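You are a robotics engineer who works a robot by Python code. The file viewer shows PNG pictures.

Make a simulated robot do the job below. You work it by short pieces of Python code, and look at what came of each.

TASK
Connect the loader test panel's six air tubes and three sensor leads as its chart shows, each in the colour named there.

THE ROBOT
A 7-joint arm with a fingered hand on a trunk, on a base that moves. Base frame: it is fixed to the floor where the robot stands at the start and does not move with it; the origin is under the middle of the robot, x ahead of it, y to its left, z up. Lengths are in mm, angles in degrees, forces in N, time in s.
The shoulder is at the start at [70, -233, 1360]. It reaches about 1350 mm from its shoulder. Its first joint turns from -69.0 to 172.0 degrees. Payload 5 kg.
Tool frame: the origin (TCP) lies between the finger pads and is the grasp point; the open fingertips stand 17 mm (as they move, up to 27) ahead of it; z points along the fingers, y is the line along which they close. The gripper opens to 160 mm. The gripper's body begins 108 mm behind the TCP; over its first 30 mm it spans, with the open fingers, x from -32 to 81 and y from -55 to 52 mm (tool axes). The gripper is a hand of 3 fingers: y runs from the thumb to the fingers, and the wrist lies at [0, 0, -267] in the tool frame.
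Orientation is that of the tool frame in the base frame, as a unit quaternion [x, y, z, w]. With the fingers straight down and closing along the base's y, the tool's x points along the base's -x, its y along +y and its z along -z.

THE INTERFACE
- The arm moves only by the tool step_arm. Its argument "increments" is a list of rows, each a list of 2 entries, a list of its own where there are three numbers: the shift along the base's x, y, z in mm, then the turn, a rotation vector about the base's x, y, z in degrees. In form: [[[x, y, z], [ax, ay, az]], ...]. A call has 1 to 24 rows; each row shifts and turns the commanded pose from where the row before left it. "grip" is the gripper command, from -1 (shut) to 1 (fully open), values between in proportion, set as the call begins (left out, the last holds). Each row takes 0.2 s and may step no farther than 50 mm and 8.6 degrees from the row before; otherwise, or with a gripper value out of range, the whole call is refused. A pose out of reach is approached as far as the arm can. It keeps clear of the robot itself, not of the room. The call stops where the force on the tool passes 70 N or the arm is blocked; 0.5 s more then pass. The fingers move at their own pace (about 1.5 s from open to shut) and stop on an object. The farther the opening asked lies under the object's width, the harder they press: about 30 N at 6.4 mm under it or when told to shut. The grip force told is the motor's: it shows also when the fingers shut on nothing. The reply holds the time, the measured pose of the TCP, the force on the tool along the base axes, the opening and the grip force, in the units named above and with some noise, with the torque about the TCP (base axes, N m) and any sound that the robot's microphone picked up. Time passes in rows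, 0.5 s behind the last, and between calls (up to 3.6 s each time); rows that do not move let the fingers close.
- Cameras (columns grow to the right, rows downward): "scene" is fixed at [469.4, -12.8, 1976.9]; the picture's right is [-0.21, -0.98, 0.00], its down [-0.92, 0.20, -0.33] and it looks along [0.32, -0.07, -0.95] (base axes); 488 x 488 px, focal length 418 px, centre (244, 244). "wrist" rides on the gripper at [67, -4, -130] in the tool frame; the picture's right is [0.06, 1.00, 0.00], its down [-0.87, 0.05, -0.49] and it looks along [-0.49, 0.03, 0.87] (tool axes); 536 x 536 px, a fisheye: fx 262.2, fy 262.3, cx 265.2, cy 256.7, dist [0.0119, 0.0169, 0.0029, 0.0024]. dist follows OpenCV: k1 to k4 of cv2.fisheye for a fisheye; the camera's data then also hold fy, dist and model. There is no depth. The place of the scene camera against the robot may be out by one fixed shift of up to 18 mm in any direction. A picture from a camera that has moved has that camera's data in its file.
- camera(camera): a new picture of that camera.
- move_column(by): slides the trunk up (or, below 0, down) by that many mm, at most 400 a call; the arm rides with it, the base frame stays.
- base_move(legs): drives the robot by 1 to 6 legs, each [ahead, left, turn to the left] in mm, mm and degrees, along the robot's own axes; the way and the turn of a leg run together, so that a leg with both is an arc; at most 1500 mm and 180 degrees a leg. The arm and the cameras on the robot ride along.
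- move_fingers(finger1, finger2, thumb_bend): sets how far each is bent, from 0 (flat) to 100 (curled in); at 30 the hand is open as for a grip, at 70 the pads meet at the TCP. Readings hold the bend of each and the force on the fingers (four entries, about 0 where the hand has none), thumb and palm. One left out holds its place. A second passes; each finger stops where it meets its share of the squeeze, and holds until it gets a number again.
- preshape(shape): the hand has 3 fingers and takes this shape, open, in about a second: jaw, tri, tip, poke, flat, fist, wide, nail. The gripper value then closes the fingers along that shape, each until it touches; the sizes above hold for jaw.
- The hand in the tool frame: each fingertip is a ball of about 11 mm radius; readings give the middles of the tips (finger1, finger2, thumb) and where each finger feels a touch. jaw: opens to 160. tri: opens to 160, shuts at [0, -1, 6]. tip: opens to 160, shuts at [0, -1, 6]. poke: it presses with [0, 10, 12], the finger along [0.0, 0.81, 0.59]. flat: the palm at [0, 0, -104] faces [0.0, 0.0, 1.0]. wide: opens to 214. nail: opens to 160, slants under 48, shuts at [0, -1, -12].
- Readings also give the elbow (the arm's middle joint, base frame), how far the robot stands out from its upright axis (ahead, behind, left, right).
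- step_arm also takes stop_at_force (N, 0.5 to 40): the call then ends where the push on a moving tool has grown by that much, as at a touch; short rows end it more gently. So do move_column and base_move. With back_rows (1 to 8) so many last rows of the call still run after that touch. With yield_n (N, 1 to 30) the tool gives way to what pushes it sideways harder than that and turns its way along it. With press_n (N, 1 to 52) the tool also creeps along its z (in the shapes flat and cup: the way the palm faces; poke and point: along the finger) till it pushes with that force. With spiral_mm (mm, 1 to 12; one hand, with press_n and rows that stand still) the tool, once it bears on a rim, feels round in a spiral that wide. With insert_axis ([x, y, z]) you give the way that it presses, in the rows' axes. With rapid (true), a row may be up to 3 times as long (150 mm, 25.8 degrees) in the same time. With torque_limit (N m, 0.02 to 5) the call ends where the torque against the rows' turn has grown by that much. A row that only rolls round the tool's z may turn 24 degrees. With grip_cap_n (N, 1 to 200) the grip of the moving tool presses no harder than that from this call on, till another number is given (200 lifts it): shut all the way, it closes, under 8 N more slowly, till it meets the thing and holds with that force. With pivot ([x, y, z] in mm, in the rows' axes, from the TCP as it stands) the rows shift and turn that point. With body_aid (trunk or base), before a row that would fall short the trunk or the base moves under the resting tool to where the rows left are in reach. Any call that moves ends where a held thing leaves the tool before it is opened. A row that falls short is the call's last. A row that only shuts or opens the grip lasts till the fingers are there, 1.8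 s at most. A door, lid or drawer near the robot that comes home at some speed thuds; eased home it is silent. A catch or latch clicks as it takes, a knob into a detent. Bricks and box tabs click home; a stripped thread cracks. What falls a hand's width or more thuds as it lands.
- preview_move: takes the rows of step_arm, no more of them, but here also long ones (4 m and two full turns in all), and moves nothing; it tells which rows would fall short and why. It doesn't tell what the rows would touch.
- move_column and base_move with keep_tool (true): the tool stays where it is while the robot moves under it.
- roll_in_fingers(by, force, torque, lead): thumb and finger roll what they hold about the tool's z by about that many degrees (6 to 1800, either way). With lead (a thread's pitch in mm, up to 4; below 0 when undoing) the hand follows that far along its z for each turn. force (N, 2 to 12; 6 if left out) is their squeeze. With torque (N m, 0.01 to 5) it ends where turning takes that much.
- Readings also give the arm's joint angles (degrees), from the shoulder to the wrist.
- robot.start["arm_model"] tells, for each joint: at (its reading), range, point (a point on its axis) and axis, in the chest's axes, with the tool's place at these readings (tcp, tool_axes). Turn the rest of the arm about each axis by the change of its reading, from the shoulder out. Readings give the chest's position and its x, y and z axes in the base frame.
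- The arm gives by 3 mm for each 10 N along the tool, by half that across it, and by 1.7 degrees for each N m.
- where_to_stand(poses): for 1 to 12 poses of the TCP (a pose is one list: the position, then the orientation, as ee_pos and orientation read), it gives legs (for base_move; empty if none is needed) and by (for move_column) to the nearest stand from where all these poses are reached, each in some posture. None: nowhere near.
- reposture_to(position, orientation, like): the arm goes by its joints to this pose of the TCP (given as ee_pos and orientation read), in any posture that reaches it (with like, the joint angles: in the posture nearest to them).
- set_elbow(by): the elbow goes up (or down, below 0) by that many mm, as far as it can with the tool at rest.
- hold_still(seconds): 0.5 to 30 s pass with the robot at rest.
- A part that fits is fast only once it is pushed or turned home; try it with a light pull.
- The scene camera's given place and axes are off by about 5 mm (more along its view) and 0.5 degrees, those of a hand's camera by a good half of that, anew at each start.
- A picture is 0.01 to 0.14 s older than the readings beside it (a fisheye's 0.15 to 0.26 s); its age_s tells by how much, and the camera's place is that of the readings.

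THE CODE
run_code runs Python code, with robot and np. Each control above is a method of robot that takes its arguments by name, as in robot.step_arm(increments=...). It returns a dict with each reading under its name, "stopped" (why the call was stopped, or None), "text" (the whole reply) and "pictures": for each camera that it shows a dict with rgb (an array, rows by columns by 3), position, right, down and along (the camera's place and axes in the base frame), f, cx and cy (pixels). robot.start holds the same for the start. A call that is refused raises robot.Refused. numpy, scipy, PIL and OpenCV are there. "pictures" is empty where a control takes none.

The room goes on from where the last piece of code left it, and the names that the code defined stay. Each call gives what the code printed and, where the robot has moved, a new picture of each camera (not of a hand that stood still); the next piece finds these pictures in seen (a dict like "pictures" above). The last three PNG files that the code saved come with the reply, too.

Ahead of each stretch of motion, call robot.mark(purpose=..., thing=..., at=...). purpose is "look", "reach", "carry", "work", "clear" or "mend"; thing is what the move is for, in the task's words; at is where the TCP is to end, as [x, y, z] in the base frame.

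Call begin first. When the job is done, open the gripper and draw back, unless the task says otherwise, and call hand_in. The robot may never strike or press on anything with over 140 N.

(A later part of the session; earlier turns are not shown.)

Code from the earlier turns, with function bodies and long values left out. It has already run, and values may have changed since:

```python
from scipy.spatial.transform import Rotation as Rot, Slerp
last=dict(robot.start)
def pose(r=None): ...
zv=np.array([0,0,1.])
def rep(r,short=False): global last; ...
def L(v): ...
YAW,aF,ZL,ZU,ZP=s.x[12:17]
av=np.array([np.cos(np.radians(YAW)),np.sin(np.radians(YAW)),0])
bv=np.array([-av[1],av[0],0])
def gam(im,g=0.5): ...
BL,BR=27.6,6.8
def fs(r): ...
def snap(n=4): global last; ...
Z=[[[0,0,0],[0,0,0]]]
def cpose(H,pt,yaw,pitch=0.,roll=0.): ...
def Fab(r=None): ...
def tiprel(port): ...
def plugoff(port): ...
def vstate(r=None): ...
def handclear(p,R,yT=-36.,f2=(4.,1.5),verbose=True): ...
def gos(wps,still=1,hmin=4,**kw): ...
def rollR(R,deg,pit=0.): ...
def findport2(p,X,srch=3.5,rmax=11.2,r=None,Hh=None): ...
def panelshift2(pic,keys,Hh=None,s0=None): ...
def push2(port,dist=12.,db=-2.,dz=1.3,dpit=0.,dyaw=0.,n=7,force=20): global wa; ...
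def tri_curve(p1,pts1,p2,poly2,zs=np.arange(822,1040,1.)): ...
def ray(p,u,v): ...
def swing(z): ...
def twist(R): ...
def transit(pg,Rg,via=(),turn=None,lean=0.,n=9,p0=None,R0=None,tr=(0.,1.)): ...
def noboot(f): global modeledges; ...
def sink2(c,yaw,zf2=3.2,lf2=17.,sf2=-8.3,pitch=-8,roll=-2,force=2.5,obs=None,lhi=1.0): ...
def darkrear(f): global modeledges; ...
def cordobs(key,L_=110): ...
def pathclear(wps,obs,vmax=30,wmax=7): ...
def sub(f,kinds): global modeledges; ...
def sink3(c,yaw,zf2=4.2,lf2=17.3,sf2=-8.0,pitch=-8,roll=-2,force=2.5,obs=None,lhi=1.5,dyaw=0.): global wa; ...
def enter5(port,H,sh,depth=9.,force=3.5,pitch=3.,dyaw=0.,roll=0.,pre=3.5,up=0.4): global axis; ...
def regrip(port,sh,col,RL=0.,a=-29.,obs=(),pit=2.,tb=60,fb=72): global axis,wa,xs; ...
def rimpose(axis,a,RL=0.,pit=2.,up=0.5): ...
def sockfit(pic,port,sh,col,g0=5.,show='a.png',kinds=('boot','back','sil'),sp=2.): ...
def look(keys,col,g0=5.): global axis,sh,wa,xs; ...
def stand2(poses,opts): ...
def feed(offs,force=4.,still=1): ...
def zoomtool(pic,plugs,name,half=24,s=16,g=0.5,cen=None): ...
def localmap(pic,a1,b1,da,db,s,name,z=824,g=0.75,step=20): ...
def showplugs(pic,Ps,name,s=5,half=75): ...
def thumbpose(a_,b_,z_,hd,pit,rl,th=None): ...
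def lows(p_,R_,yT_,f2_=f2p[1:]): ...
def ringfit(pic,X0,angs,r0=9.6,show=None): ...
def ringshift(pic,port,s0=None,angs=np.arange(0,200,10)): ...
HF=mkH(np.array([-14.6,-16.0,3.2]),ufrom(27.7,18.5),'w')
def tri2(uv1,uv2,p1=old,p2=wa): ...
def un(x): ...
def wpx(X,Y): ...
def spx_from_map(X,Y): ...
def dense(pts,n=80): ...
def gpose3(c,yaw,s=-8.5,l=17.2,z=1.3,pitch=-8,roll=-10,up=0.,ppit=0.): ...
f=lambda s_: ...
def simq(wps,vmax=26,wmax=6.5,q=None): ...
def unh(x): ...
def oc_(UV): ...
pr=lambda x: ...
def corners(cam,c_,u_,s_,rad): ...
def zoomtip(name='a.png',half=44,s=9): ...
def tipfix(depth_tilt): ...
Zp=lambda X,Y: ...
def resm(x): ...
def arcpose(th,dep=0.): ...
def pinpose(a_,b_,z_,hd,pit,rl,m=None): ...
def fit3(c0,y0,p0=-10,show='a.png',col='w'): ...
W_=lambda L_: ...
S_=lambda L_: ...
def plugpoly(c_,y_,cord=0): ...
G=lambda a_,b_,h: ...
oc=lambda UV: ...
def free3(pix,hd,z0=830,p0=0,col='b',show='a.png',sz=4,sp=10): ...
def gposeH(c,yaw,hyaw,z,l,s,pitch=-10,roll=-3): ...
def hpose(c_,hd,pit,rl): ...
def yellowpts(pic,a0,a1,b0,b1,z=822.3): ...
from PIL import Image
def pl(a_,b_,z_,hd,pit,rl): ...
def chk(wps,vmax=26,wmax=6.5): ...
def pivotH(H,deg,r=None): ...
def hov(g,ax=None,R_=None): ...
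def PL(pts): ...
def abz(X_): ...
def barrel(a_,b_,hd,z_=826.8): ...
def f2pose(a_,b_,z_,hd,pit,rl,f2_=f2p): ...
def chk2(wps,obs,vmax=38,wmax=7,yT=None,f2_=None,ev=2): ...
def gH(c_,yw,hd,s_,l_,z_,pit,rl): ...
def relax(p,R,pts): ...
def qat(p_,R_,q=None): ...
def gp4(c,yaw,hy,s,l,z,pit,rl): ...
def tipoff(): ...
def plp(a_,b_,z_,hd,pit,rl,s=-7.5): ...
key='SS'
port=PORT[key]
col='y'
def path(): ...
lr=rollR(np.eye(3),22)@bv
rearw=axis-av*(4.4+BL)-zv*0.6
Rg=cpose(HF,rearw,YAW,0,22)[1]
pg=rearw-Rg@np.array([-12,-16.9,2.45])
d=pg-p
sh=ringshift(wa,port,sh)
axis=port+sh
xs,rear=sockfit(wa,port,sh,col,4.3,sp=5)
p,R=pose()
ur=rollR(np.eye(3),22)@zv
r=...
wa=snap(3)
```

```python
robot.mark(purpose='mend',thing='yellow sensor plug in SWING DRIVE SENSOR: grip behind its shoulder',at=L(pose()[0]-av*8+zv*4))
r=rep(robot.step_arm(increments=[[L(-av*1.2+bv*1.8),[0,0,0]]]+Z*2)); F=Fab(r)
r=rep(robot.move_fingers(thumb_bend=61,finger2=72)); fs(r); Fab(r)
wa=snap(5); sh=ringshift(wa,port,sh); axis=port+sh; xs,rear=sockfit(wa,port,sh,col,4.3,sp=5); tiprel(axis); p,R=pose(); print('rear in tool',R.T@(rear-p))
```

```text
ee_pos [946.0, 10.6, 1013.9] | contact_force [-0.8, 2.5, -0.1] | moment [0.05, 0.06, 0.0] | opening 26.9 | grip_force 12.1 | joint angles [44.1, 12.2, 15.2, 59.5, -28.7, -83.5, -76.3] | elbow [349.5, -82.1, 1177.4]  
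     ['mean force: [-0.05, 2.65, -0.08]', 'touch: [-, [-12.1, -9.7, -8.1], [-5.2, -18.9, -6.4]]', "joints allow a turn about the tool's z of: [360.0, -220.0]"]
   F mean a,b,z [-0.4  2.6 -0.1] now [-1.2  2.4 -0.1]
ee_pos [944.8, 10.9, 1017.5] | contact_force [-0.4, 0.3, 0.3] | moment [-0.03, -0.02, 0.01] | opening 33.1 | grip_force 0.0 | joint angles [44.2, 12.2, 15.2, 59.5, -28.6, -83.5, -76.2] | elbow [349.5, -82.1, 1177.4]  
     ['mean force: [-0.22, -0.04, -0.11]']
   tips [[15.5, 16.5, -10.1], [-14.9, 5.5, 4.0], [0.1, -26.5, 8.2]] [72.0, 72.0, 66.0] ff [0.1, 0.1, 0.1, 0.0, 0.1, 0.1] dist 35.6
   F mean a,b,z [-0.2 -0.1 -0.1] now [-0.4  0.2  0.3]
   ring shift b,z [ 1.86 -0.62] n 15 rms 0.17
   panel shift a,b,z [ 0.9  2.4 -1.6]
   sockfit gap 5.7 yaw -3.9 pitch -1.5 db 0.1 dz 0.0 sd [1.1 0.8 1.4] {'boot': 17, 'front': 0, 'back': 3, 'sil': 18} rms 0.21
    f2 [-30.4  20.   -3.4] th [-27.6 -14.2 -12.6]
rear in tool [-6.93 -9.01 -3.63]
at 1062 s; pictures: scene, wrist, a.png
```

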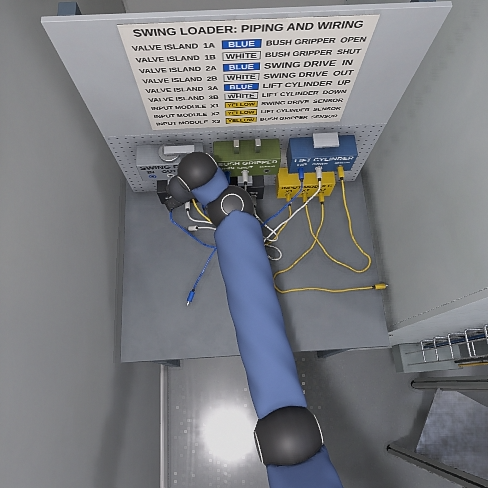

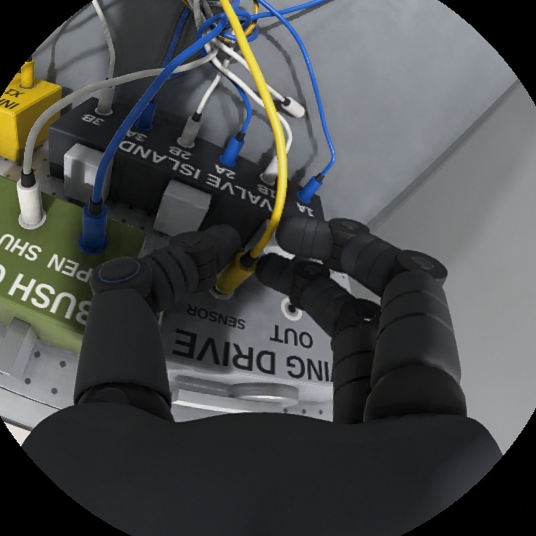

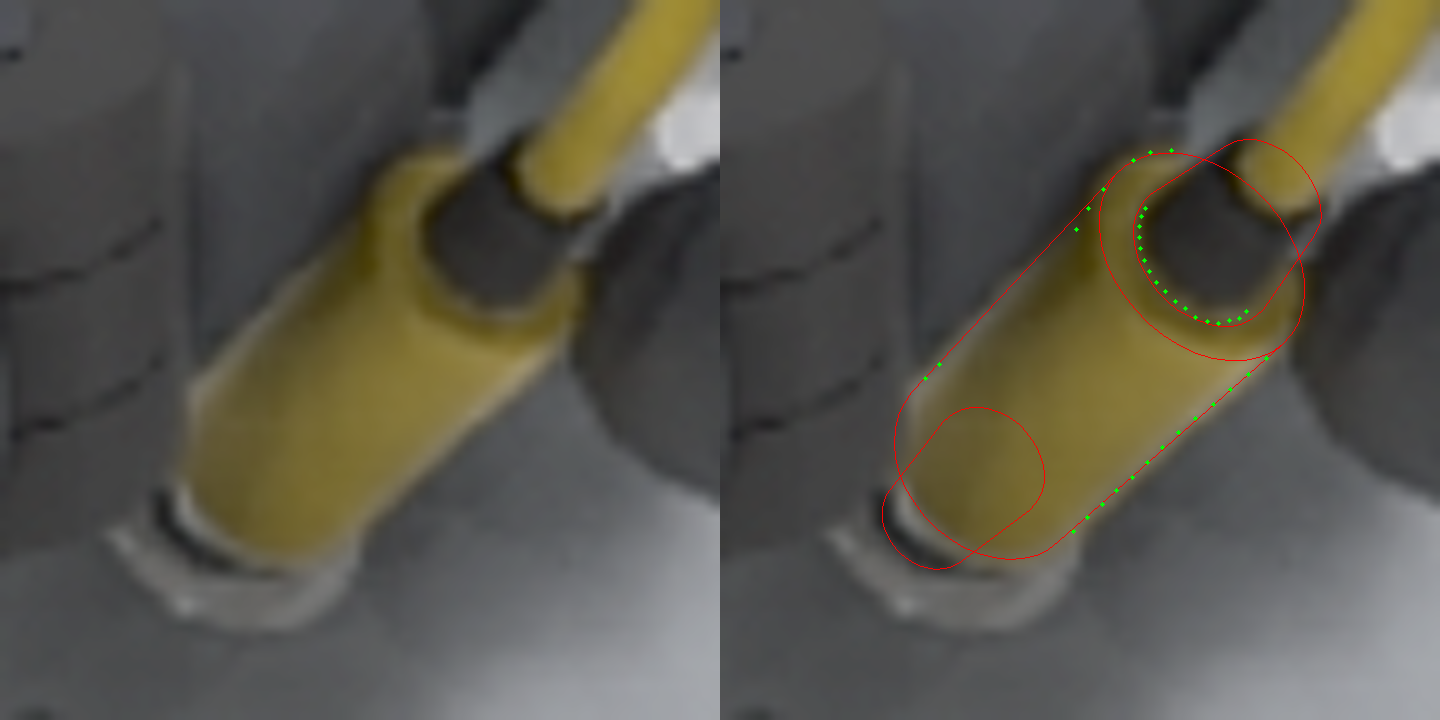

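```python
import inspect
wa=snap(6)
print(key,col,sh,axis, 'HF',HF)
x,rearw=sockfit(wa,port,sh,col,5.7,sp=4.)
p,R=pose(); print('rear rel axis',np.round([(rearw-axis)@av,(rearw-axis)@bv,(rearw-axis)[2]],1),'rear tool',(R.T@(rearw-p)).round(1))
fs(last); tiprel(axis)
from PIL import Image
Image.fromarray(wa['rgb']).resize((1072,1072),Image.LANCZOS).save('b.png')
Rg=cpose(HF,rearw,YAW,0,22)[1]; pg=rearw-Rg@np.array([-12,-16.9,2.45])
d=pg-p; print('move abz',np.round([d@av,d@bv,d[2]],1),'tool',(R.T@d).round(1),'rot',Rot.from_matrix(Rg@R.T).as_rotvec(degrees=True).round(1))
print('av in tool',(Rg.T@av).round(2),'bv',(Rg.T@bv).round(2),'z',(Rg.T@zv).round(2))
```

```text
SS y [ 1.2   2.27 -1.57] [ 985.37   -2.74 1022.24] HF {'c': array([-14.6, -16. ,   3.2]), 'u': array([-0.84, -0.44,  0.32]), 'F': array([[-0.84, -0.51, -0.17],
       [-0.44,  0.83, -0.34],
       [ 0.32, -0.21, -0.93]]), 'tip': array([-37.94, -28.25,  12.02]), 'col': 'w'}
   sockfit gap 6.0 yaw -3.7 pitch -1.9 db 0.0 dz 0.0 sd [1.  0.7 1.3] {'boot': 17, 'front': 0, 'back': 3, 'sil': 15} rms 0.17
rear rel axis [-33.5   2.4   1.2] rear tool [-6.7 -9.  -4. ]
   tips [[15.5, 16.5, -10.1], [-14.9, 5.5, 4.0], [0.1, -26.5, 8.2]] [72.0, 72.0, 66.0] ff [0.1, 0.1, 0.1, 0.0, 0.1, 0.1] dist 35.6
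    f2 [-30.4  20.   -3.4] th [-27.6 -14.2 -12.6]
move abz [-10.    3.9   4.2] tool [ 5.3  7.9 -6.5] rot [0.  0.3 0. ]
av in tool [-0.84 -0.44  0.32] bv [-0.41  0.9   0.16] z [-0.35 -0.   -0.94]
at 1062 s; pictures: a.png, b.png
```

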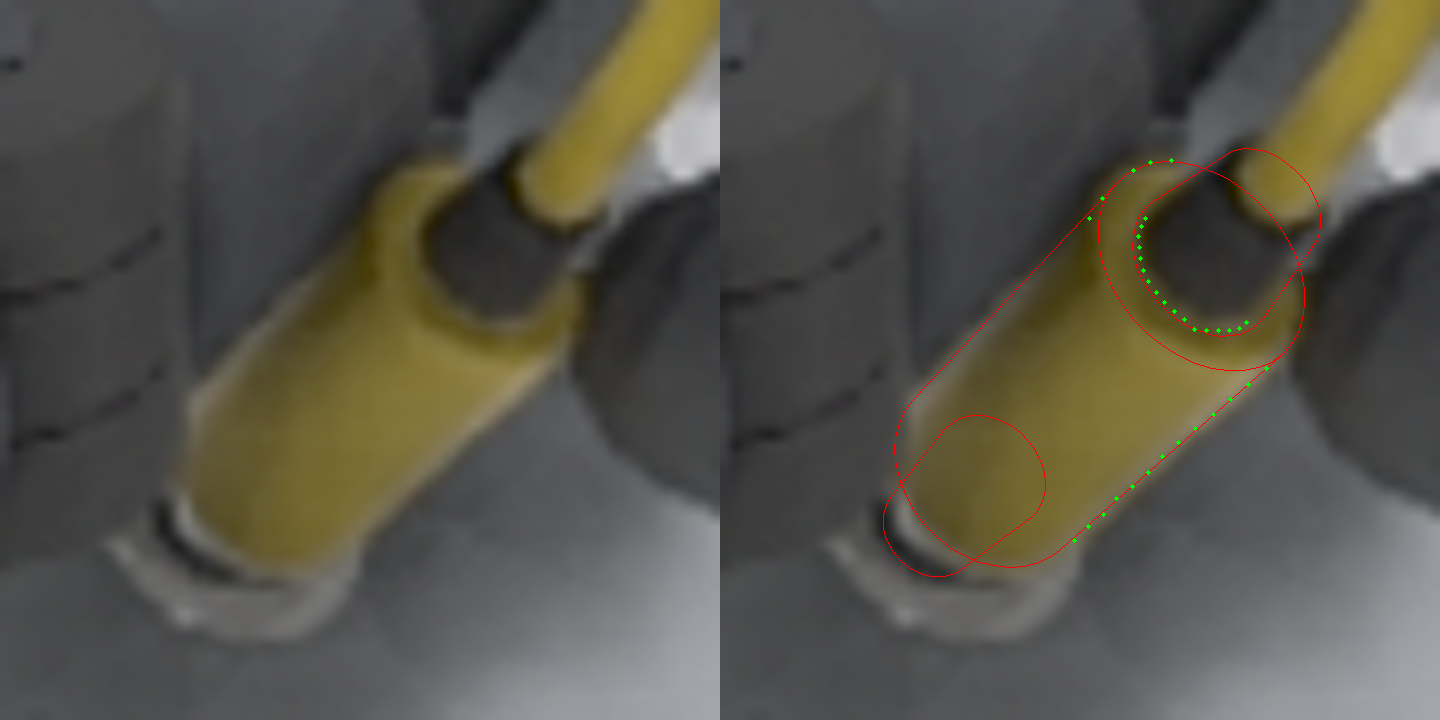

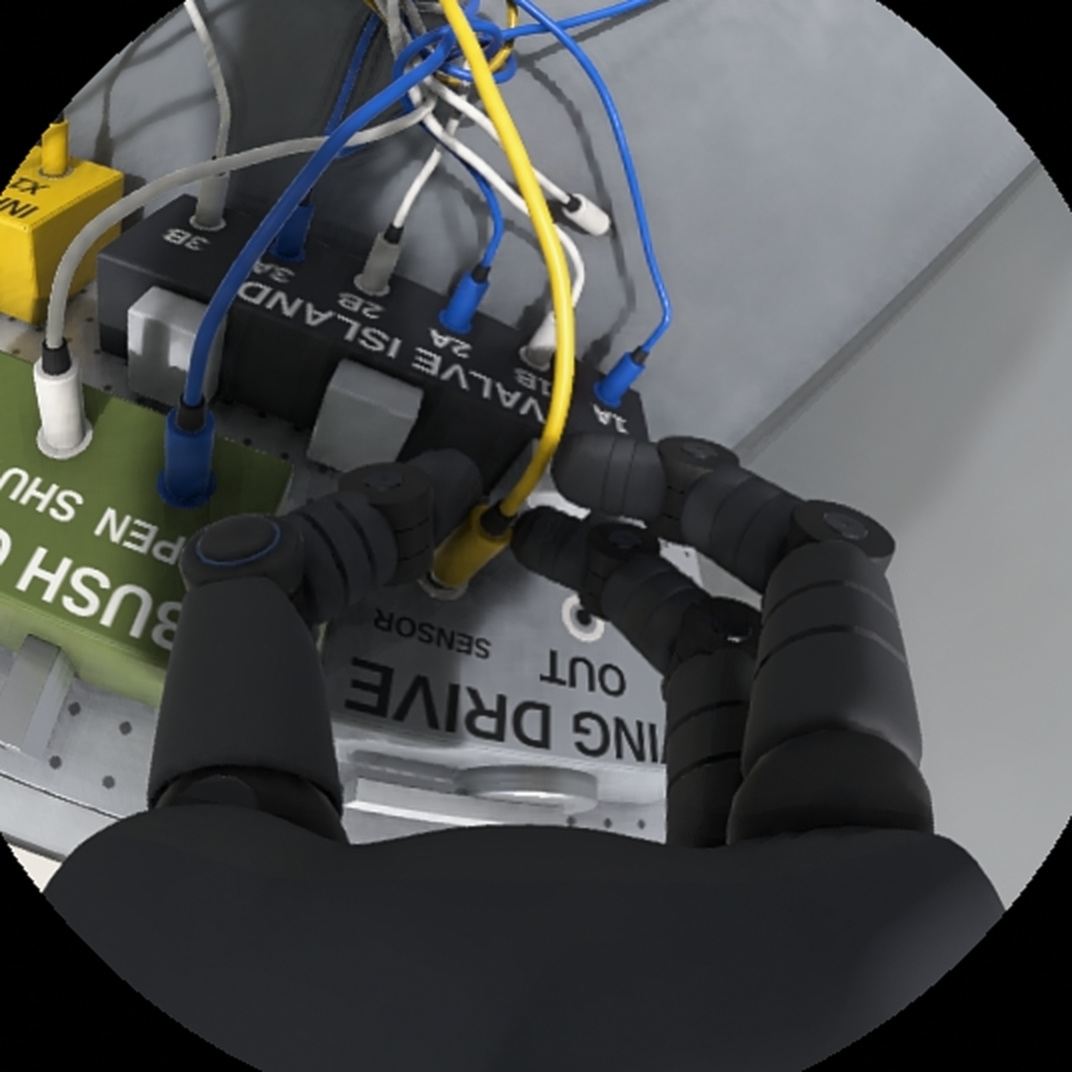

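```python
p,R=pose()
for yT in (-26.5,-30,-33): print(yT,handclear(p,R,yT,(5.5,4.0)),handclear(pg,Rg,yT,(5.5,4.0)))
robot.mark(purpose='mend',thing='yellow lead plug in SWING DRIVE SENSOR',at=L(pg))
r=rep(robot.move_fingers(thumb_bend=59.5)); fs(r); tiprel(axis)
```

```text
hand clear {'f1': 53.6, 'f2': 18.0, 'th': 12.7, 'body': 41.3}
   hand clear {'f1': 63.6, 'f2': 28.0, 'th': 22.5, 'body': 51.7}
-26.5 12.7 22.5
   hand clear {'f1': 53.6, 'f2': 18.0, 'th': 11.8, 'body': 41.3}
   hand clear {'f1': 63.6, 'f2': 28.0, 'th': 21.6, 'body': 51.7}
-30 11.8 21.6
   hand clear {'f1': 53.6, 'f2': 18.0, 'th': 11.1, 'body': 41.3}
   hand clear {'f1': 63.6, 'f2': 28.0, 'th': 20.9, 'body': 51.7}
-33 11.1 20.9
ee_pos [944.4, 10.7, 1017.2] | contact_force [0.5, 0.2, -0.2] | moment [0.04, 0.04, -0.02] | opening 39.6 | grip_force 0.0 | joint angles [44.1, 12.2, 15.2, 59.6, -28.6, -83.5, -76.2] | elbow [349.5, -82.1, 1177.4]  
     ['mean force: [0.05, -0.04, 0.01]']
   tips [[15.5, 16.5, -10.1], [-14.9, 5.5, 4.0], [-0.5, -33.6, 4.8]] [72.0, 72.0, 59.0] ff [0.0, 0.1, 0.0, 0.0, 0.0, 0.0] dist 41.7
    f2 [-31.1  19.   -3.5] th [-25.8 -21.9  -9.3]
at 1063 s; pictures: scene, wrist
```

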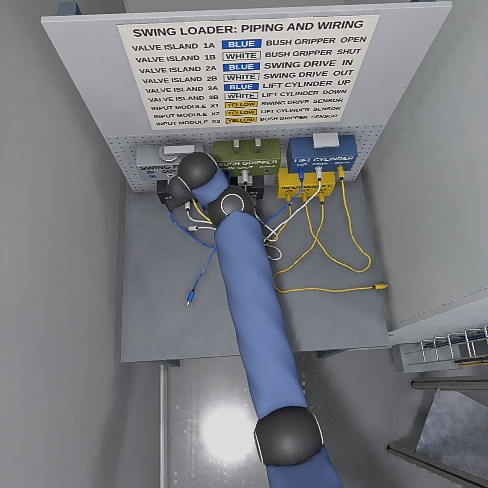

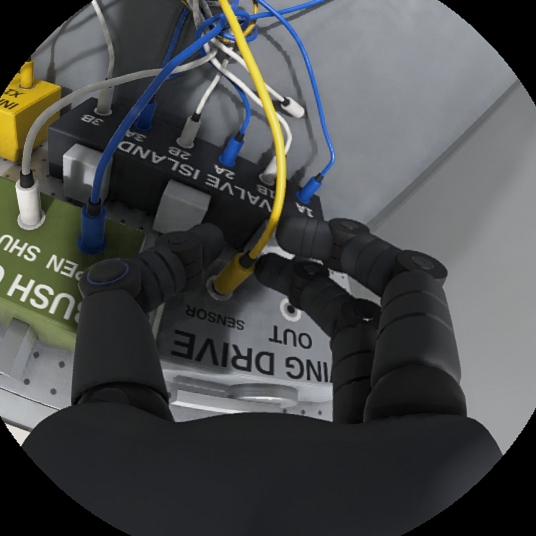

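```python
r=gos([(pg,Rg)],still=3,stop_at_force=3); fs(r); Fab(r); tiprel(axis)
wa=snap(5); x,rearw=sockfit(wa,port,sh,col,5.7,sp=4.)
p,R=pose(); print('rear rel axis',np.round([(rearw-axis)@av,(rearw-axis)@bv,(rearw-axis)[2]],1),'rear tool',(R.T@(rearw-p)).round(1))
Image.fromarray(wa['rgb']).resize((1072,1072),Image.LANCZOS).save('b.png')
```

```text
sim end q [ 44.  12.  16.  60. -29. -84. -76.] min margin 31 min clear 60 rows 1
   hand clear start 12 min 21 end 21
ee_pos [936.8, 16.2, 1022.8] | contact_force [-0.1, 0.3, 0.7] | moment [0.01, 0.02, 0.01] | opening 39.6 | grip_force 0.0 | joint angles [43.8, 11.4, 16.0, 61.1, -29.1, -85.2, -75.9] | elbow [344.1, -75.2, 1173.8]  
     ['mean force: [-0.4, -0.14, -0.02]', "joints allow a turn about the tool's z of: [360.0, -220.0]"]
   tips [[15.5, 16.5, -10.1], [-14.9, 5.5, 4.0], [-0.5, -33.6, 4.8]] [72.0, 72.0, 59.0] ff [0.0, 0.1, 0.0, 0.0, 0.1, 0.0] dist 41.7
   F mean a,b,z [-0.4 -0.2 -0. ] now [-0.1  0.3  0.7]
    f2 [-39.4  23.3   2.1] th [-34.2 -17.7  -3.9]
   sockfit gap 3.2 yaw -3.1 pitch -1.2 db 0.0 dz 0.1 sd [1.4 1.  1.8] {'boot': 10, 'front': 0, 'back': 3, 'sil': 17} rms 0.14
rear rel axis [-30.7   1.8   0.7] rear tool [-12.6 -17.7   4.6]
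at 1065 s; pictures: scene, wrist, a.png, b.png
```

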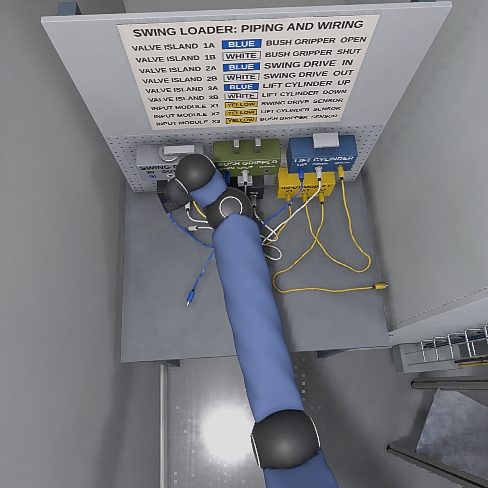

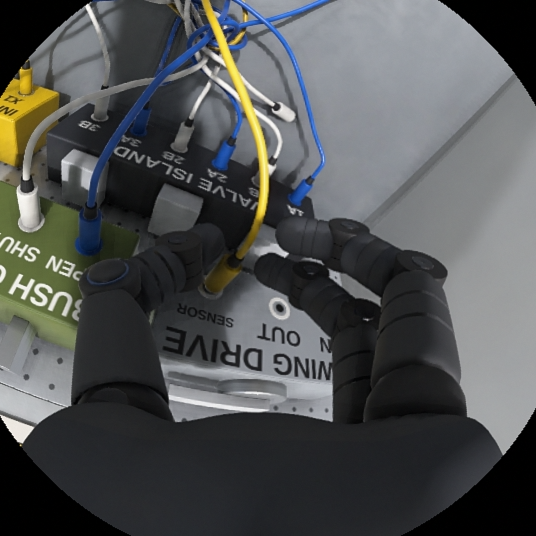

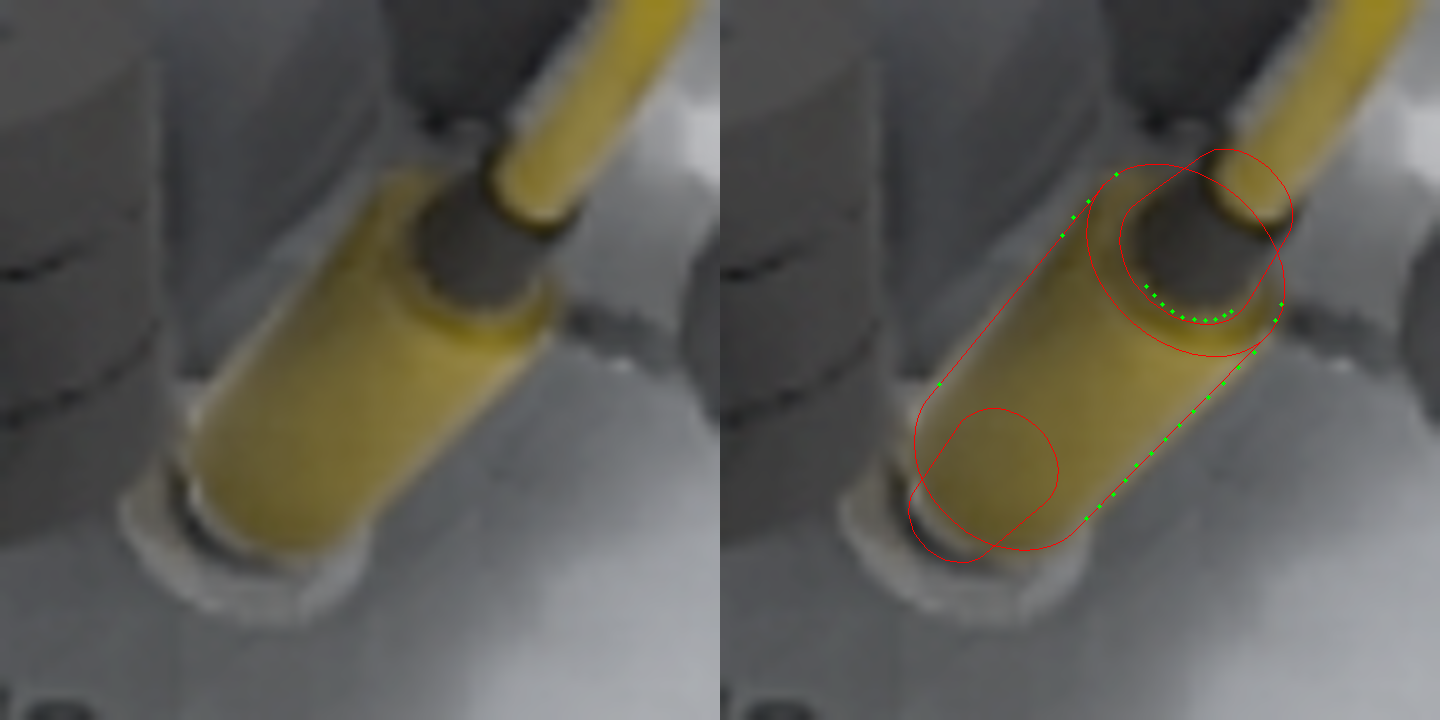

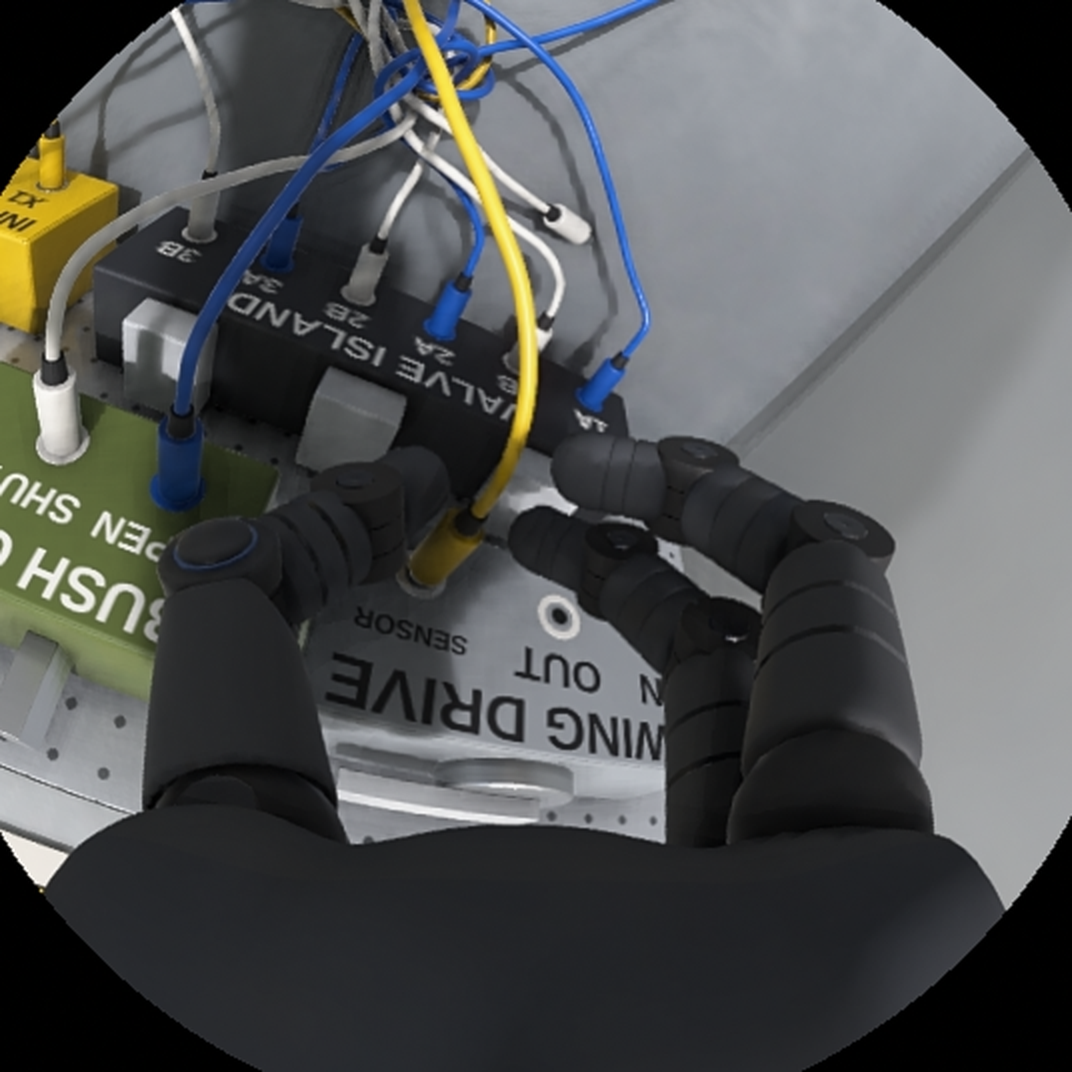

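```python
r=rep(robot.move_fingers(thumb_bend=63,finger2=75.5)); fs(r); Fab(r); vstate(); tiprel(axis); print(r.get('touch'))
```

```text
ee_pos [936.6, 16.3, 1019.8] | contact_force [-2.6, -1.1, 0.2] | moment [0.06, 0.02, -0.02] | opening 30.1 | grip_force 2.2 | joint angles [43.7, 11.4, 16.0, 61.1, -29.1, -85.2, -75.8] | elbow [344.1, -75.2, 1173.8]  
     ['mean force: [-0.69, -1.77, -0.03]', 'touch: [-, [-13.7, -10.0, -1.0], [-9.3, -20.8, 0.8]]']
   tips [[15.5, 16.5, -10.1], [-14.2, -0.9, -1.6], [0.0, -23.9, 2.4]] [72.0, 75.0, 62.0] ff [0.0, 0.9, 0.0, 0.1, 3.6, 0.0] dist 27.3
   F mean a,b,z [-0.4 -1.9 -0. ] now [-2.4 -1.5  0.2]
   dist 27.3  f2 touch offset [ 0.5 -9.1  0.6] 9.1  thumb offset [-9.3  3.1 -1.6]
    f2 [-39.2  16.4   4. ] th [-39.8  -9.4  -4.8] touch-f2 [-35.4   8.1   3.3] touch-th [-33.9  -3.1  -0. ]
[None, [-13.7, -10.0, -1.0], [-9.3, -20.8, 0.8]]
at 1066 s; pictures: scene, wrist
```

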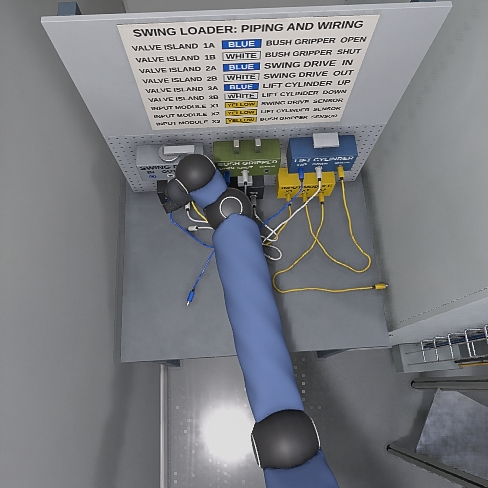

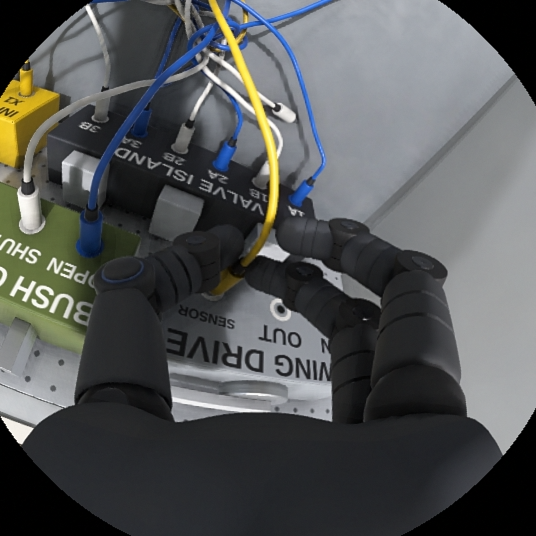

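```python
r=rep(robot.move_fingers(thumb_bend=65.5,finger2=80)); fs(r); Fab(r); vstate(); tiprel(axis); print(r.get('touch'))
```

```text
ee_pos [935.4, 16.6, 1022.1] | contact_force [-3.1, 0.2, 1.0] | moment [-0.03, -0.02, -0.05] | opening 32.3 | grip_force 4.1 | joint angles [43.7, 11.4, 16.0, 61.1, -29.1, -85.2, -75.8] | elbow [344.1, -75.2, 1173.8]  
     ['mean force: [-2.68, 0.3, 0.02]', 'touch: [-, [-14.4, -11.4, -2.4], [-8.0, -21.0, 2.8]]']
   tips [[15.5, 16.5, -10.1], [-14.8, -1.7, -4.1], [1.0, -26.2, 6.8]] [72.0, 77.0, 65.0] ff [0.0, 4.5, 0.1, 0.1, 4.9, 0.0] dist 31.1
   F mean a,b,z [-2.7 -0.1  0. ] now [-3.1 -0.3  1. ]
   dist 31.1  f2 touch offset [ 0.4 -9.7  1.7] 9.9  thumb offset [-9.   5.2 -4. ]
    f2 [-40.3  15.7   8.9] th [-39.5 -11.1  -6.9] touch-f2 [-35.9   7.1   7.1] touch-th [-35.5  -3.4  -0. ]
[None, [-14.4, -11.4, -2.4], [-8.0, -21.0, 2.8]]
at 1067 s; pictures: scene, wrist
```

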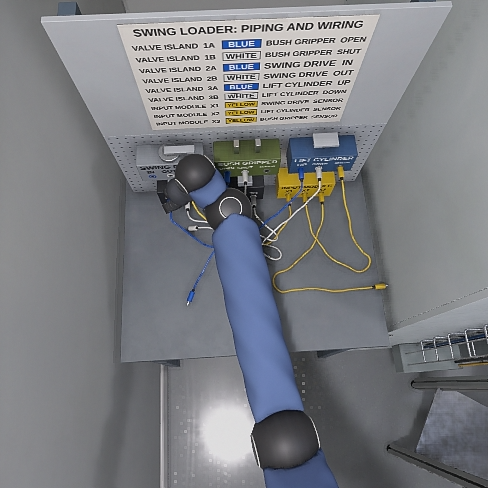

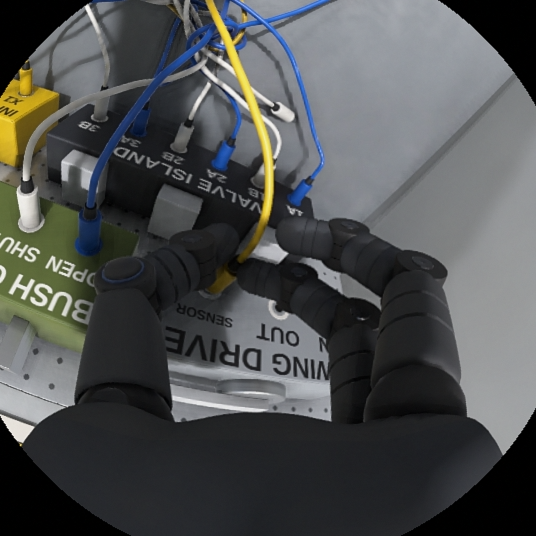

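```python
robot.mark(purpose='work',thing='yellow lead plug into SWING DRIVE SENSOR',at=L(pose()[0]+av*9))
r=feed([(3,0,0,0),(6,0,0,0)],force=14,still=2); tiprel(axis); print(r.get('touch'))
```

```text
hand clear {'f1': 58.0, 'f2': 21.8, 'th': 17.0, 'body': 46.6}
   link 22.9
ee_pos [938.8, 15.9, 1021.8] | contact_force [-13.3, 1.7, 0.4] | moment [-0.01, -0.05, -0.1] | opening 32.3 | grip_force 8.3 | joint angles [44.1, 11.7, 15.5, 60.1, -28.9, -84.6, -75.8] | elbow [349.1, -77.1, 1178.8]  
     ['mean force: [-12.48, 1.14, 0.43]', 'touch: [-, [-14.6, -9.6, -1.4], [-6.6, -20.3, 1.8]]', "joints allow a turn about the tool's z of: [360.0, -220.0]"]
   tips [[15.5, 16.5, -10.1], [-15.6, -2.8, -4.4], [0.3, -24.9, 5.2]] [72.0, 76.0, 65.0] ff [0.1, 9.0, 0.1, 0.0, 7.2, 0.0] dist 28.9
   F mean a,b,z [-12.5  -0.7   0.4] now [-13.4  -0.3   0.4]
   dist 28.9  f2 touch offset [ 1.  -6.8  3. ] 7.5  thumb offset [-6.9  4.6 -3.4]
    f2 [-35.8  14.8   9.1] th [-36.6 -10.1  -5.5] touch-f2 [-32.7   8.7   5.9] touch-th [-33.8  -3.7   0.1]
[None, [-14.6, -9.6, -1.4], [-6.6, -20.3, 1.8]]
at 1068 s; pictures: scene, wrist
```

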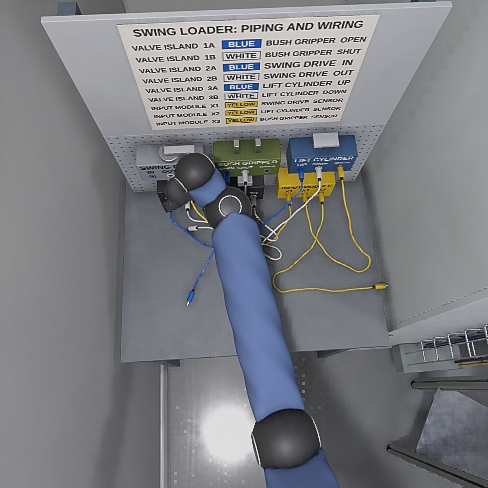

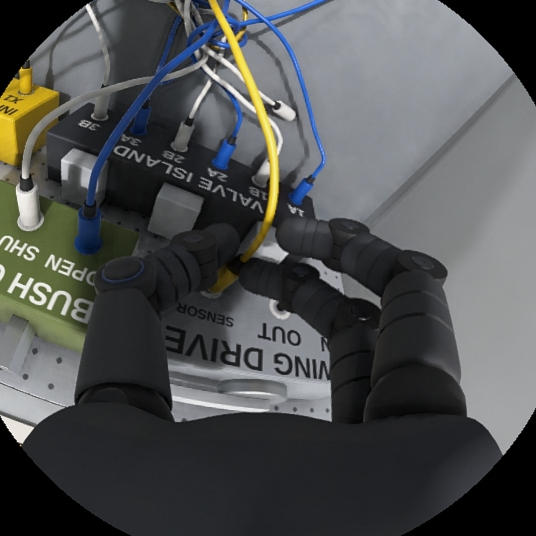

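```python
r=feed([(3,0,0,0),(6,0,0,0)],force=15,still=2); tiprel(axis); print(r.get('touch'))
```

```text
hand clear {'f1': 54.5, 'f2': 18.0, 'th': 13.9, 'body': 43.5}
   link 19.8
ee_pos [946.7, 14.1, 1021.3] | contact_force [-3.9, -1.0, 0.4] | moment [0.05, 0.03, -0.08] | opening 33.9 | grip_force 6.2 | joint angles [44.9, 12.1, 15.2, 58.8, -28.7, -84.0, -75.9] | elbow [354.8, -81.4, 1181.2]  
     ['mean force: [-4.94, -0.22, 0.33]', 'touch: [-, [-9.5, -7.9, -2.8], [-6.0, -20.6, 0.9]]', "joints allow a turn about the tool's z of: [360.0, -220.0]"]
   tips [[15.5, 16.5, -10.1], [-14.6, -1.3, -2.7], [-0.4, -27.2, 6.5]] [72.0, 76.0, 64.0] ff [0.0, 4.8, 0.1, 0.1, 7.6, 0.1] dist 30.9
   F mean a,b,z [-4.9 -0.9  0.3] now [-3.7 -1.6  0.4]
   dist 30.9  f2 touch offset [ 5.1 -6.6 -0.1] 8.3  thumb offset [-5.6  6.6 -5.6]
    f2 [-28.7  15.4   6.7] th [-26.5 -12.3  -7. ] touch-f2 [-30.1   7.3   5. ] touch-th [-26.4  -5.    0.3]
[None, [-9.5, -7.9, -2.8], [-6.0, -20.6, 0.9]]
at 1069 s; pictures: scene, wrist
```

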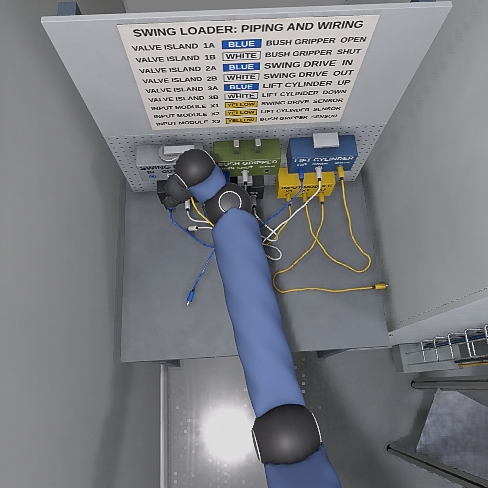

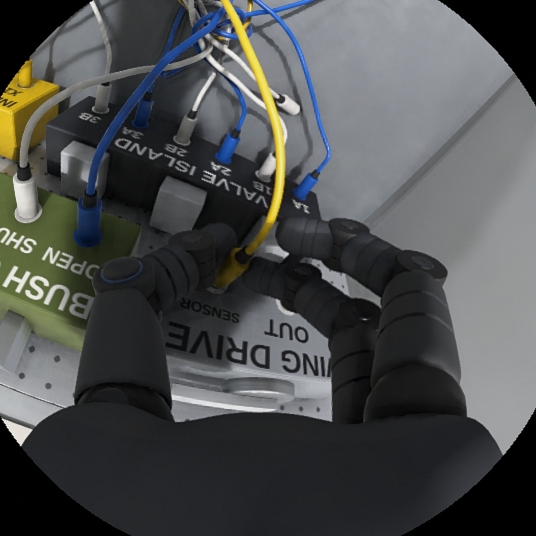

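```python
print(last['text'])
wa=snap(6); x,rearw=sockfit(wa,port,sh,col,5.,sp=3.)
p,R=pose(); print('rear rel axis',np.round([(rearw-axis)@av,(rearw-axis)@bv,(rearw-axis)[2]],1),'rear tool',(R.T@(rearw-p)).round(1)); tiprel(axis)
Image.fromarray(wa['rgb'][170:350,150:330]).resize((1080,1080),Image.LANCZOS).save('b.png')
```

```text
clock: 1068.7
ee_pos: [946.7, 14.1, 1021.3]
orientation: [-0.149, 0.973, 0.028, 0.175]
contact_force: [-3.9, -1.0, 0.4]
mean force: [-4.94, -0.22, 0.33]
moment: [0.05, 0.03, -0.08]
opening: 33.9
grip_force: 6.2
shape: fingers
bend: [72.0, 76.0, 64.0]
finger forces: [0.0, 4.8, 0.1, 0.1, 7.6, 0.1]
fingertips: [[15.5, 16.5, -10.1], [-14.6, -1.3, -2.7], [-0.4, -27.2, 6.5]]
touch: [-, [-9.5, -7.9, -2.8], [-6.0, -20.6, 0.9]]
joint angles: [44.9, 12.1, 15.2, 58.8, -28.7, -84.0, -75.9]
elbow: [354.8, -81.4, 1181.2]
joints allow a turn about the tool's z of: [360.0, -220.0]
trunk travel left (down, up): [-935.0, 5.0]
robot x, y, heading: [-227.5, 74.4, 22.3]
stands out: [1095.0, 280.0, 280.0, 574.0]
chest position: [-218.3, 70.4, 1544.7]
chest axes: [[0.9263, 0.3768, -0.0051], [-0.3768, 0.9263, 0.004], [0.0063, -0.0018, 1.0]]
   sockfit gap 4.1 yaw -4.5 pitch -5.7 db -0.8 dz -0.1 sd [2.  1.3 2.3] {'boot': 15, 'front': 0, 'back': 1, 'sil': 9} rms 0.14
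rear rel axis [-31.5   1.8   3.2] rear tool [ -4.6 -12.   -2.9]
    f2 [-27.7  15.5   6.5] th [-25.4 -12.2  -7.1] touch-f2 [-29.1   7.4   4.8] touch-th [-25.4  -4.8   0.1]
at 1069 s; pictures: a.png, b.png
```

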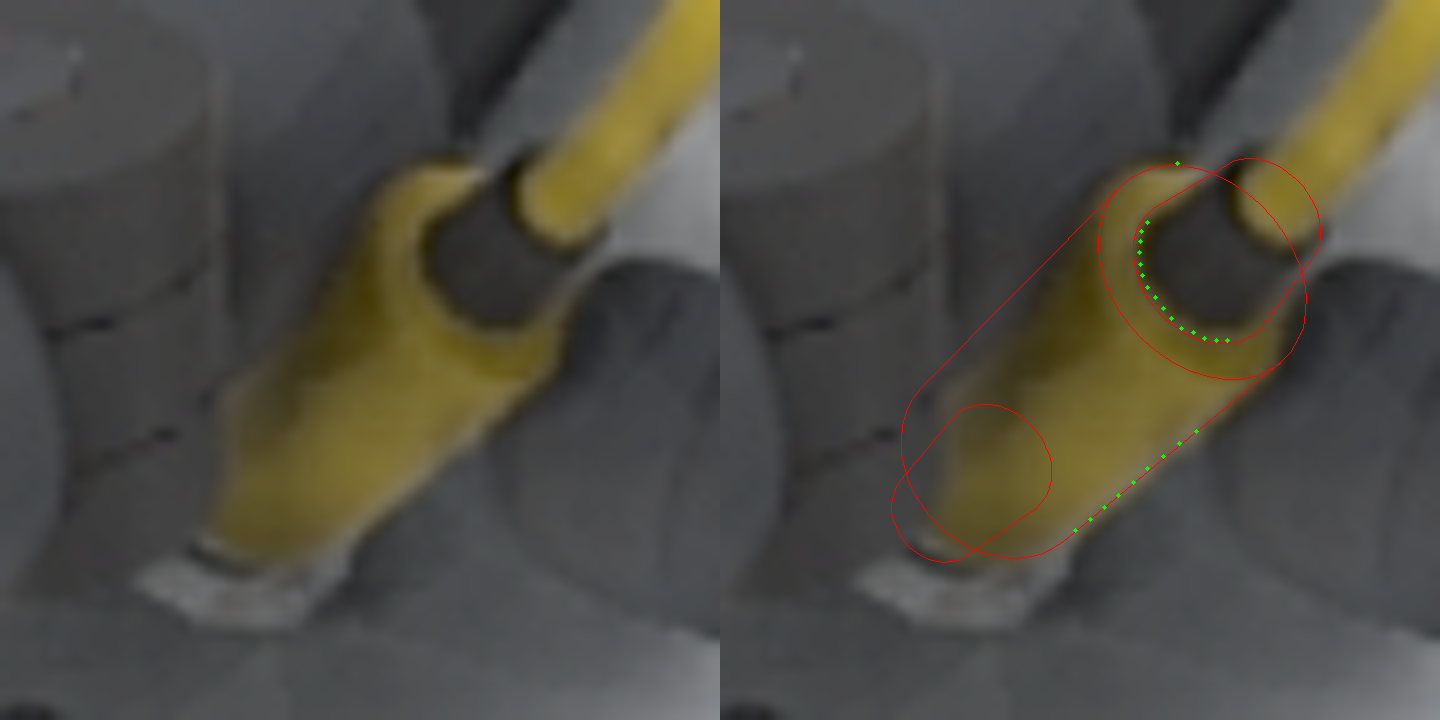

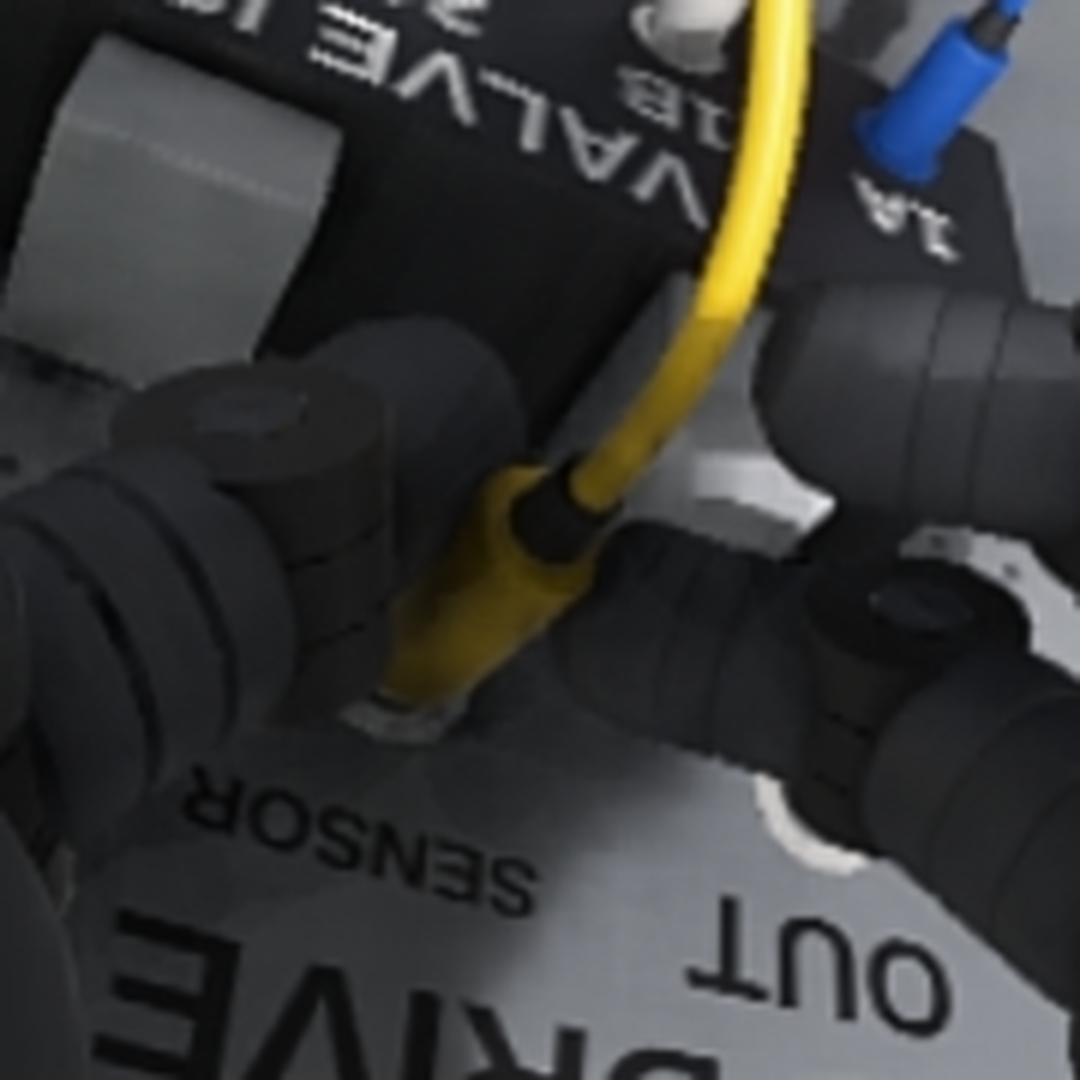

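```python
p,R=pose()
robot.mark(purpose='mend',thing='yellow lead plug in SWING DRIVE SENSOR',at=L(p-av*15-lr*1.2))
r=rep(robot.move_fingers(thumb_bend=60,finger2=73)); fs(r); Fab(r); tiprel(axis); print(r.get('touch'))
```

```text
ee_pos [946.5, 14.0, 1023.1] | contact_force [0.8, -0.5, 0.8] | moment [0.01, -0.01, 0.01] | opening 40.2 | grip_force 0.1 | joint angles [44.9, 12.1, 15.2, 58.8, -28.7, -84.0, -76.0] | elbow [354.1, -78.5, 1185.9]  
     ['mean force: [-0.98, 0.0, 0.13]']
   tips [[15.5, 16.5, -10.1], [-15.4, 3.7, 2.5], [-0.3, -34.3, 5.3]] [72.0, 73.0, 59.0] ff [0.0, 0.0, 0.1, 0.0, 0.0, 0.0] dist 41.0
   F mean a,b,z [-1.  -0.1  0.1] now [ 0.9 -0.4  0.8]
    f2 [-28.8  20.9   3.9] th [-23.9 -19.   -4.1]
None
at 1070 s; pictures: scene, wrist
```

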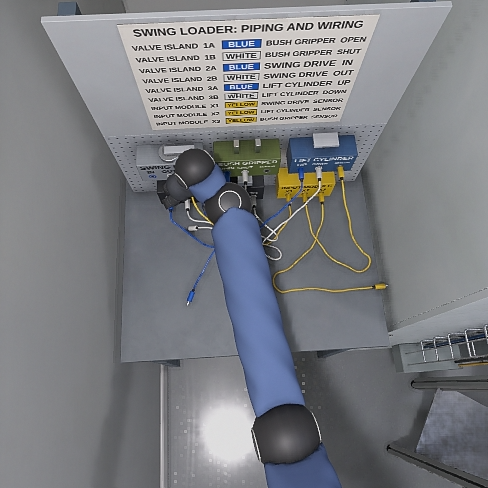

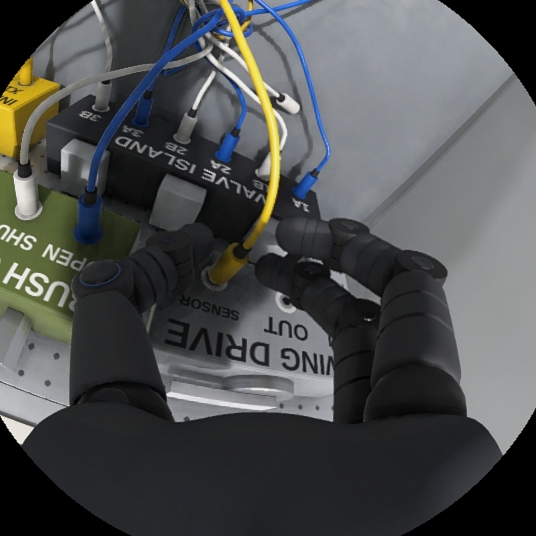

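```python
wa0=snap(4); x0_,rear0=sockfit(wa0,port,sh,col,5.5,sp=3.,show='c.png'); tiprel(axis)
r=rep(robot.step_arm(increments=[[L(-av*14.5-lr*1.2),[0,0,0]]]+Z*3,stop_at_force=3)); fs(r); Fab(r)
wa=snap(6); x,rearw=sockfit(wa,port,sh,col,5.5,sp=3.)
p,R=pose(); print('rear rel axis',np.round([(rearw-axis)@av,(rearw-axis)@bv,(rearw-axis)[2]],1),'rear tool',(R.T@(rearw-p)).round(1)); tiprel(axis)
Image.fromarray(wa['rgb'][170:350,150:330]).resize((1080,1080),Image.LANCZOS).save('b.png')
```

```text
sockfit gap 3.8 yaw -3.4 pitch -2.4 db -0.8 dz -0.2 sd [1.  0.8 1.4] {'boot': 17, 'front': 0, 'back': 5, 'sil': 21} rms 0.18
    f2 [-27.3  22.3   2.7] th [-22.3 -17.6  -5.3]
ee_pos [932.4, 15.7, 1021.8] | contact_force [0.6, 0.3, 0.3] | moment [0.01, 0.01, 0.02] | opening 38.6 | grip_force 0.0 | joint angles [43.3, 11.2, 16.4, 62.0, -29.6, -85.7, -75.6] | elbow [339.5, -77.1, 1171.1]  
     ['mean force: [-0.15, 0.09, -0.37]', "joints allow a turn about the tool's z of: [360.0, -220.0]"]
   tips [[15.5, 16.5, -10.1], [-15.1, 3.6, 2.9], [-0.1, -33.0, 4.6]] [72.0, 73.0, 60.0] ff [0.1, 0.0, 0.0, 0.0, 0.0, 0.1] dist 39.6
   F mean a,b,z [-0.2  0.1 -0.4] now [0.5 0.4 0.3]
   sockfit gap 5.3 yaw -3.2 pitch -4.3 db -1.1 dz -0.1 sd [1.7 1.1 1.8] {'boot': 12, 'front': 0, 'back': 3, 'sil': 24} rms 0.22
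rear rel axis [-32.8   0.8   2.6] rear tool [-15.3 -18.1   3.5]
    f2 [-42.6  20.1   3.1] th [-38.6 -18.6  -3.9]
at 1071 s; pictures: scene, wrist, c.png, a.png, b.png
```

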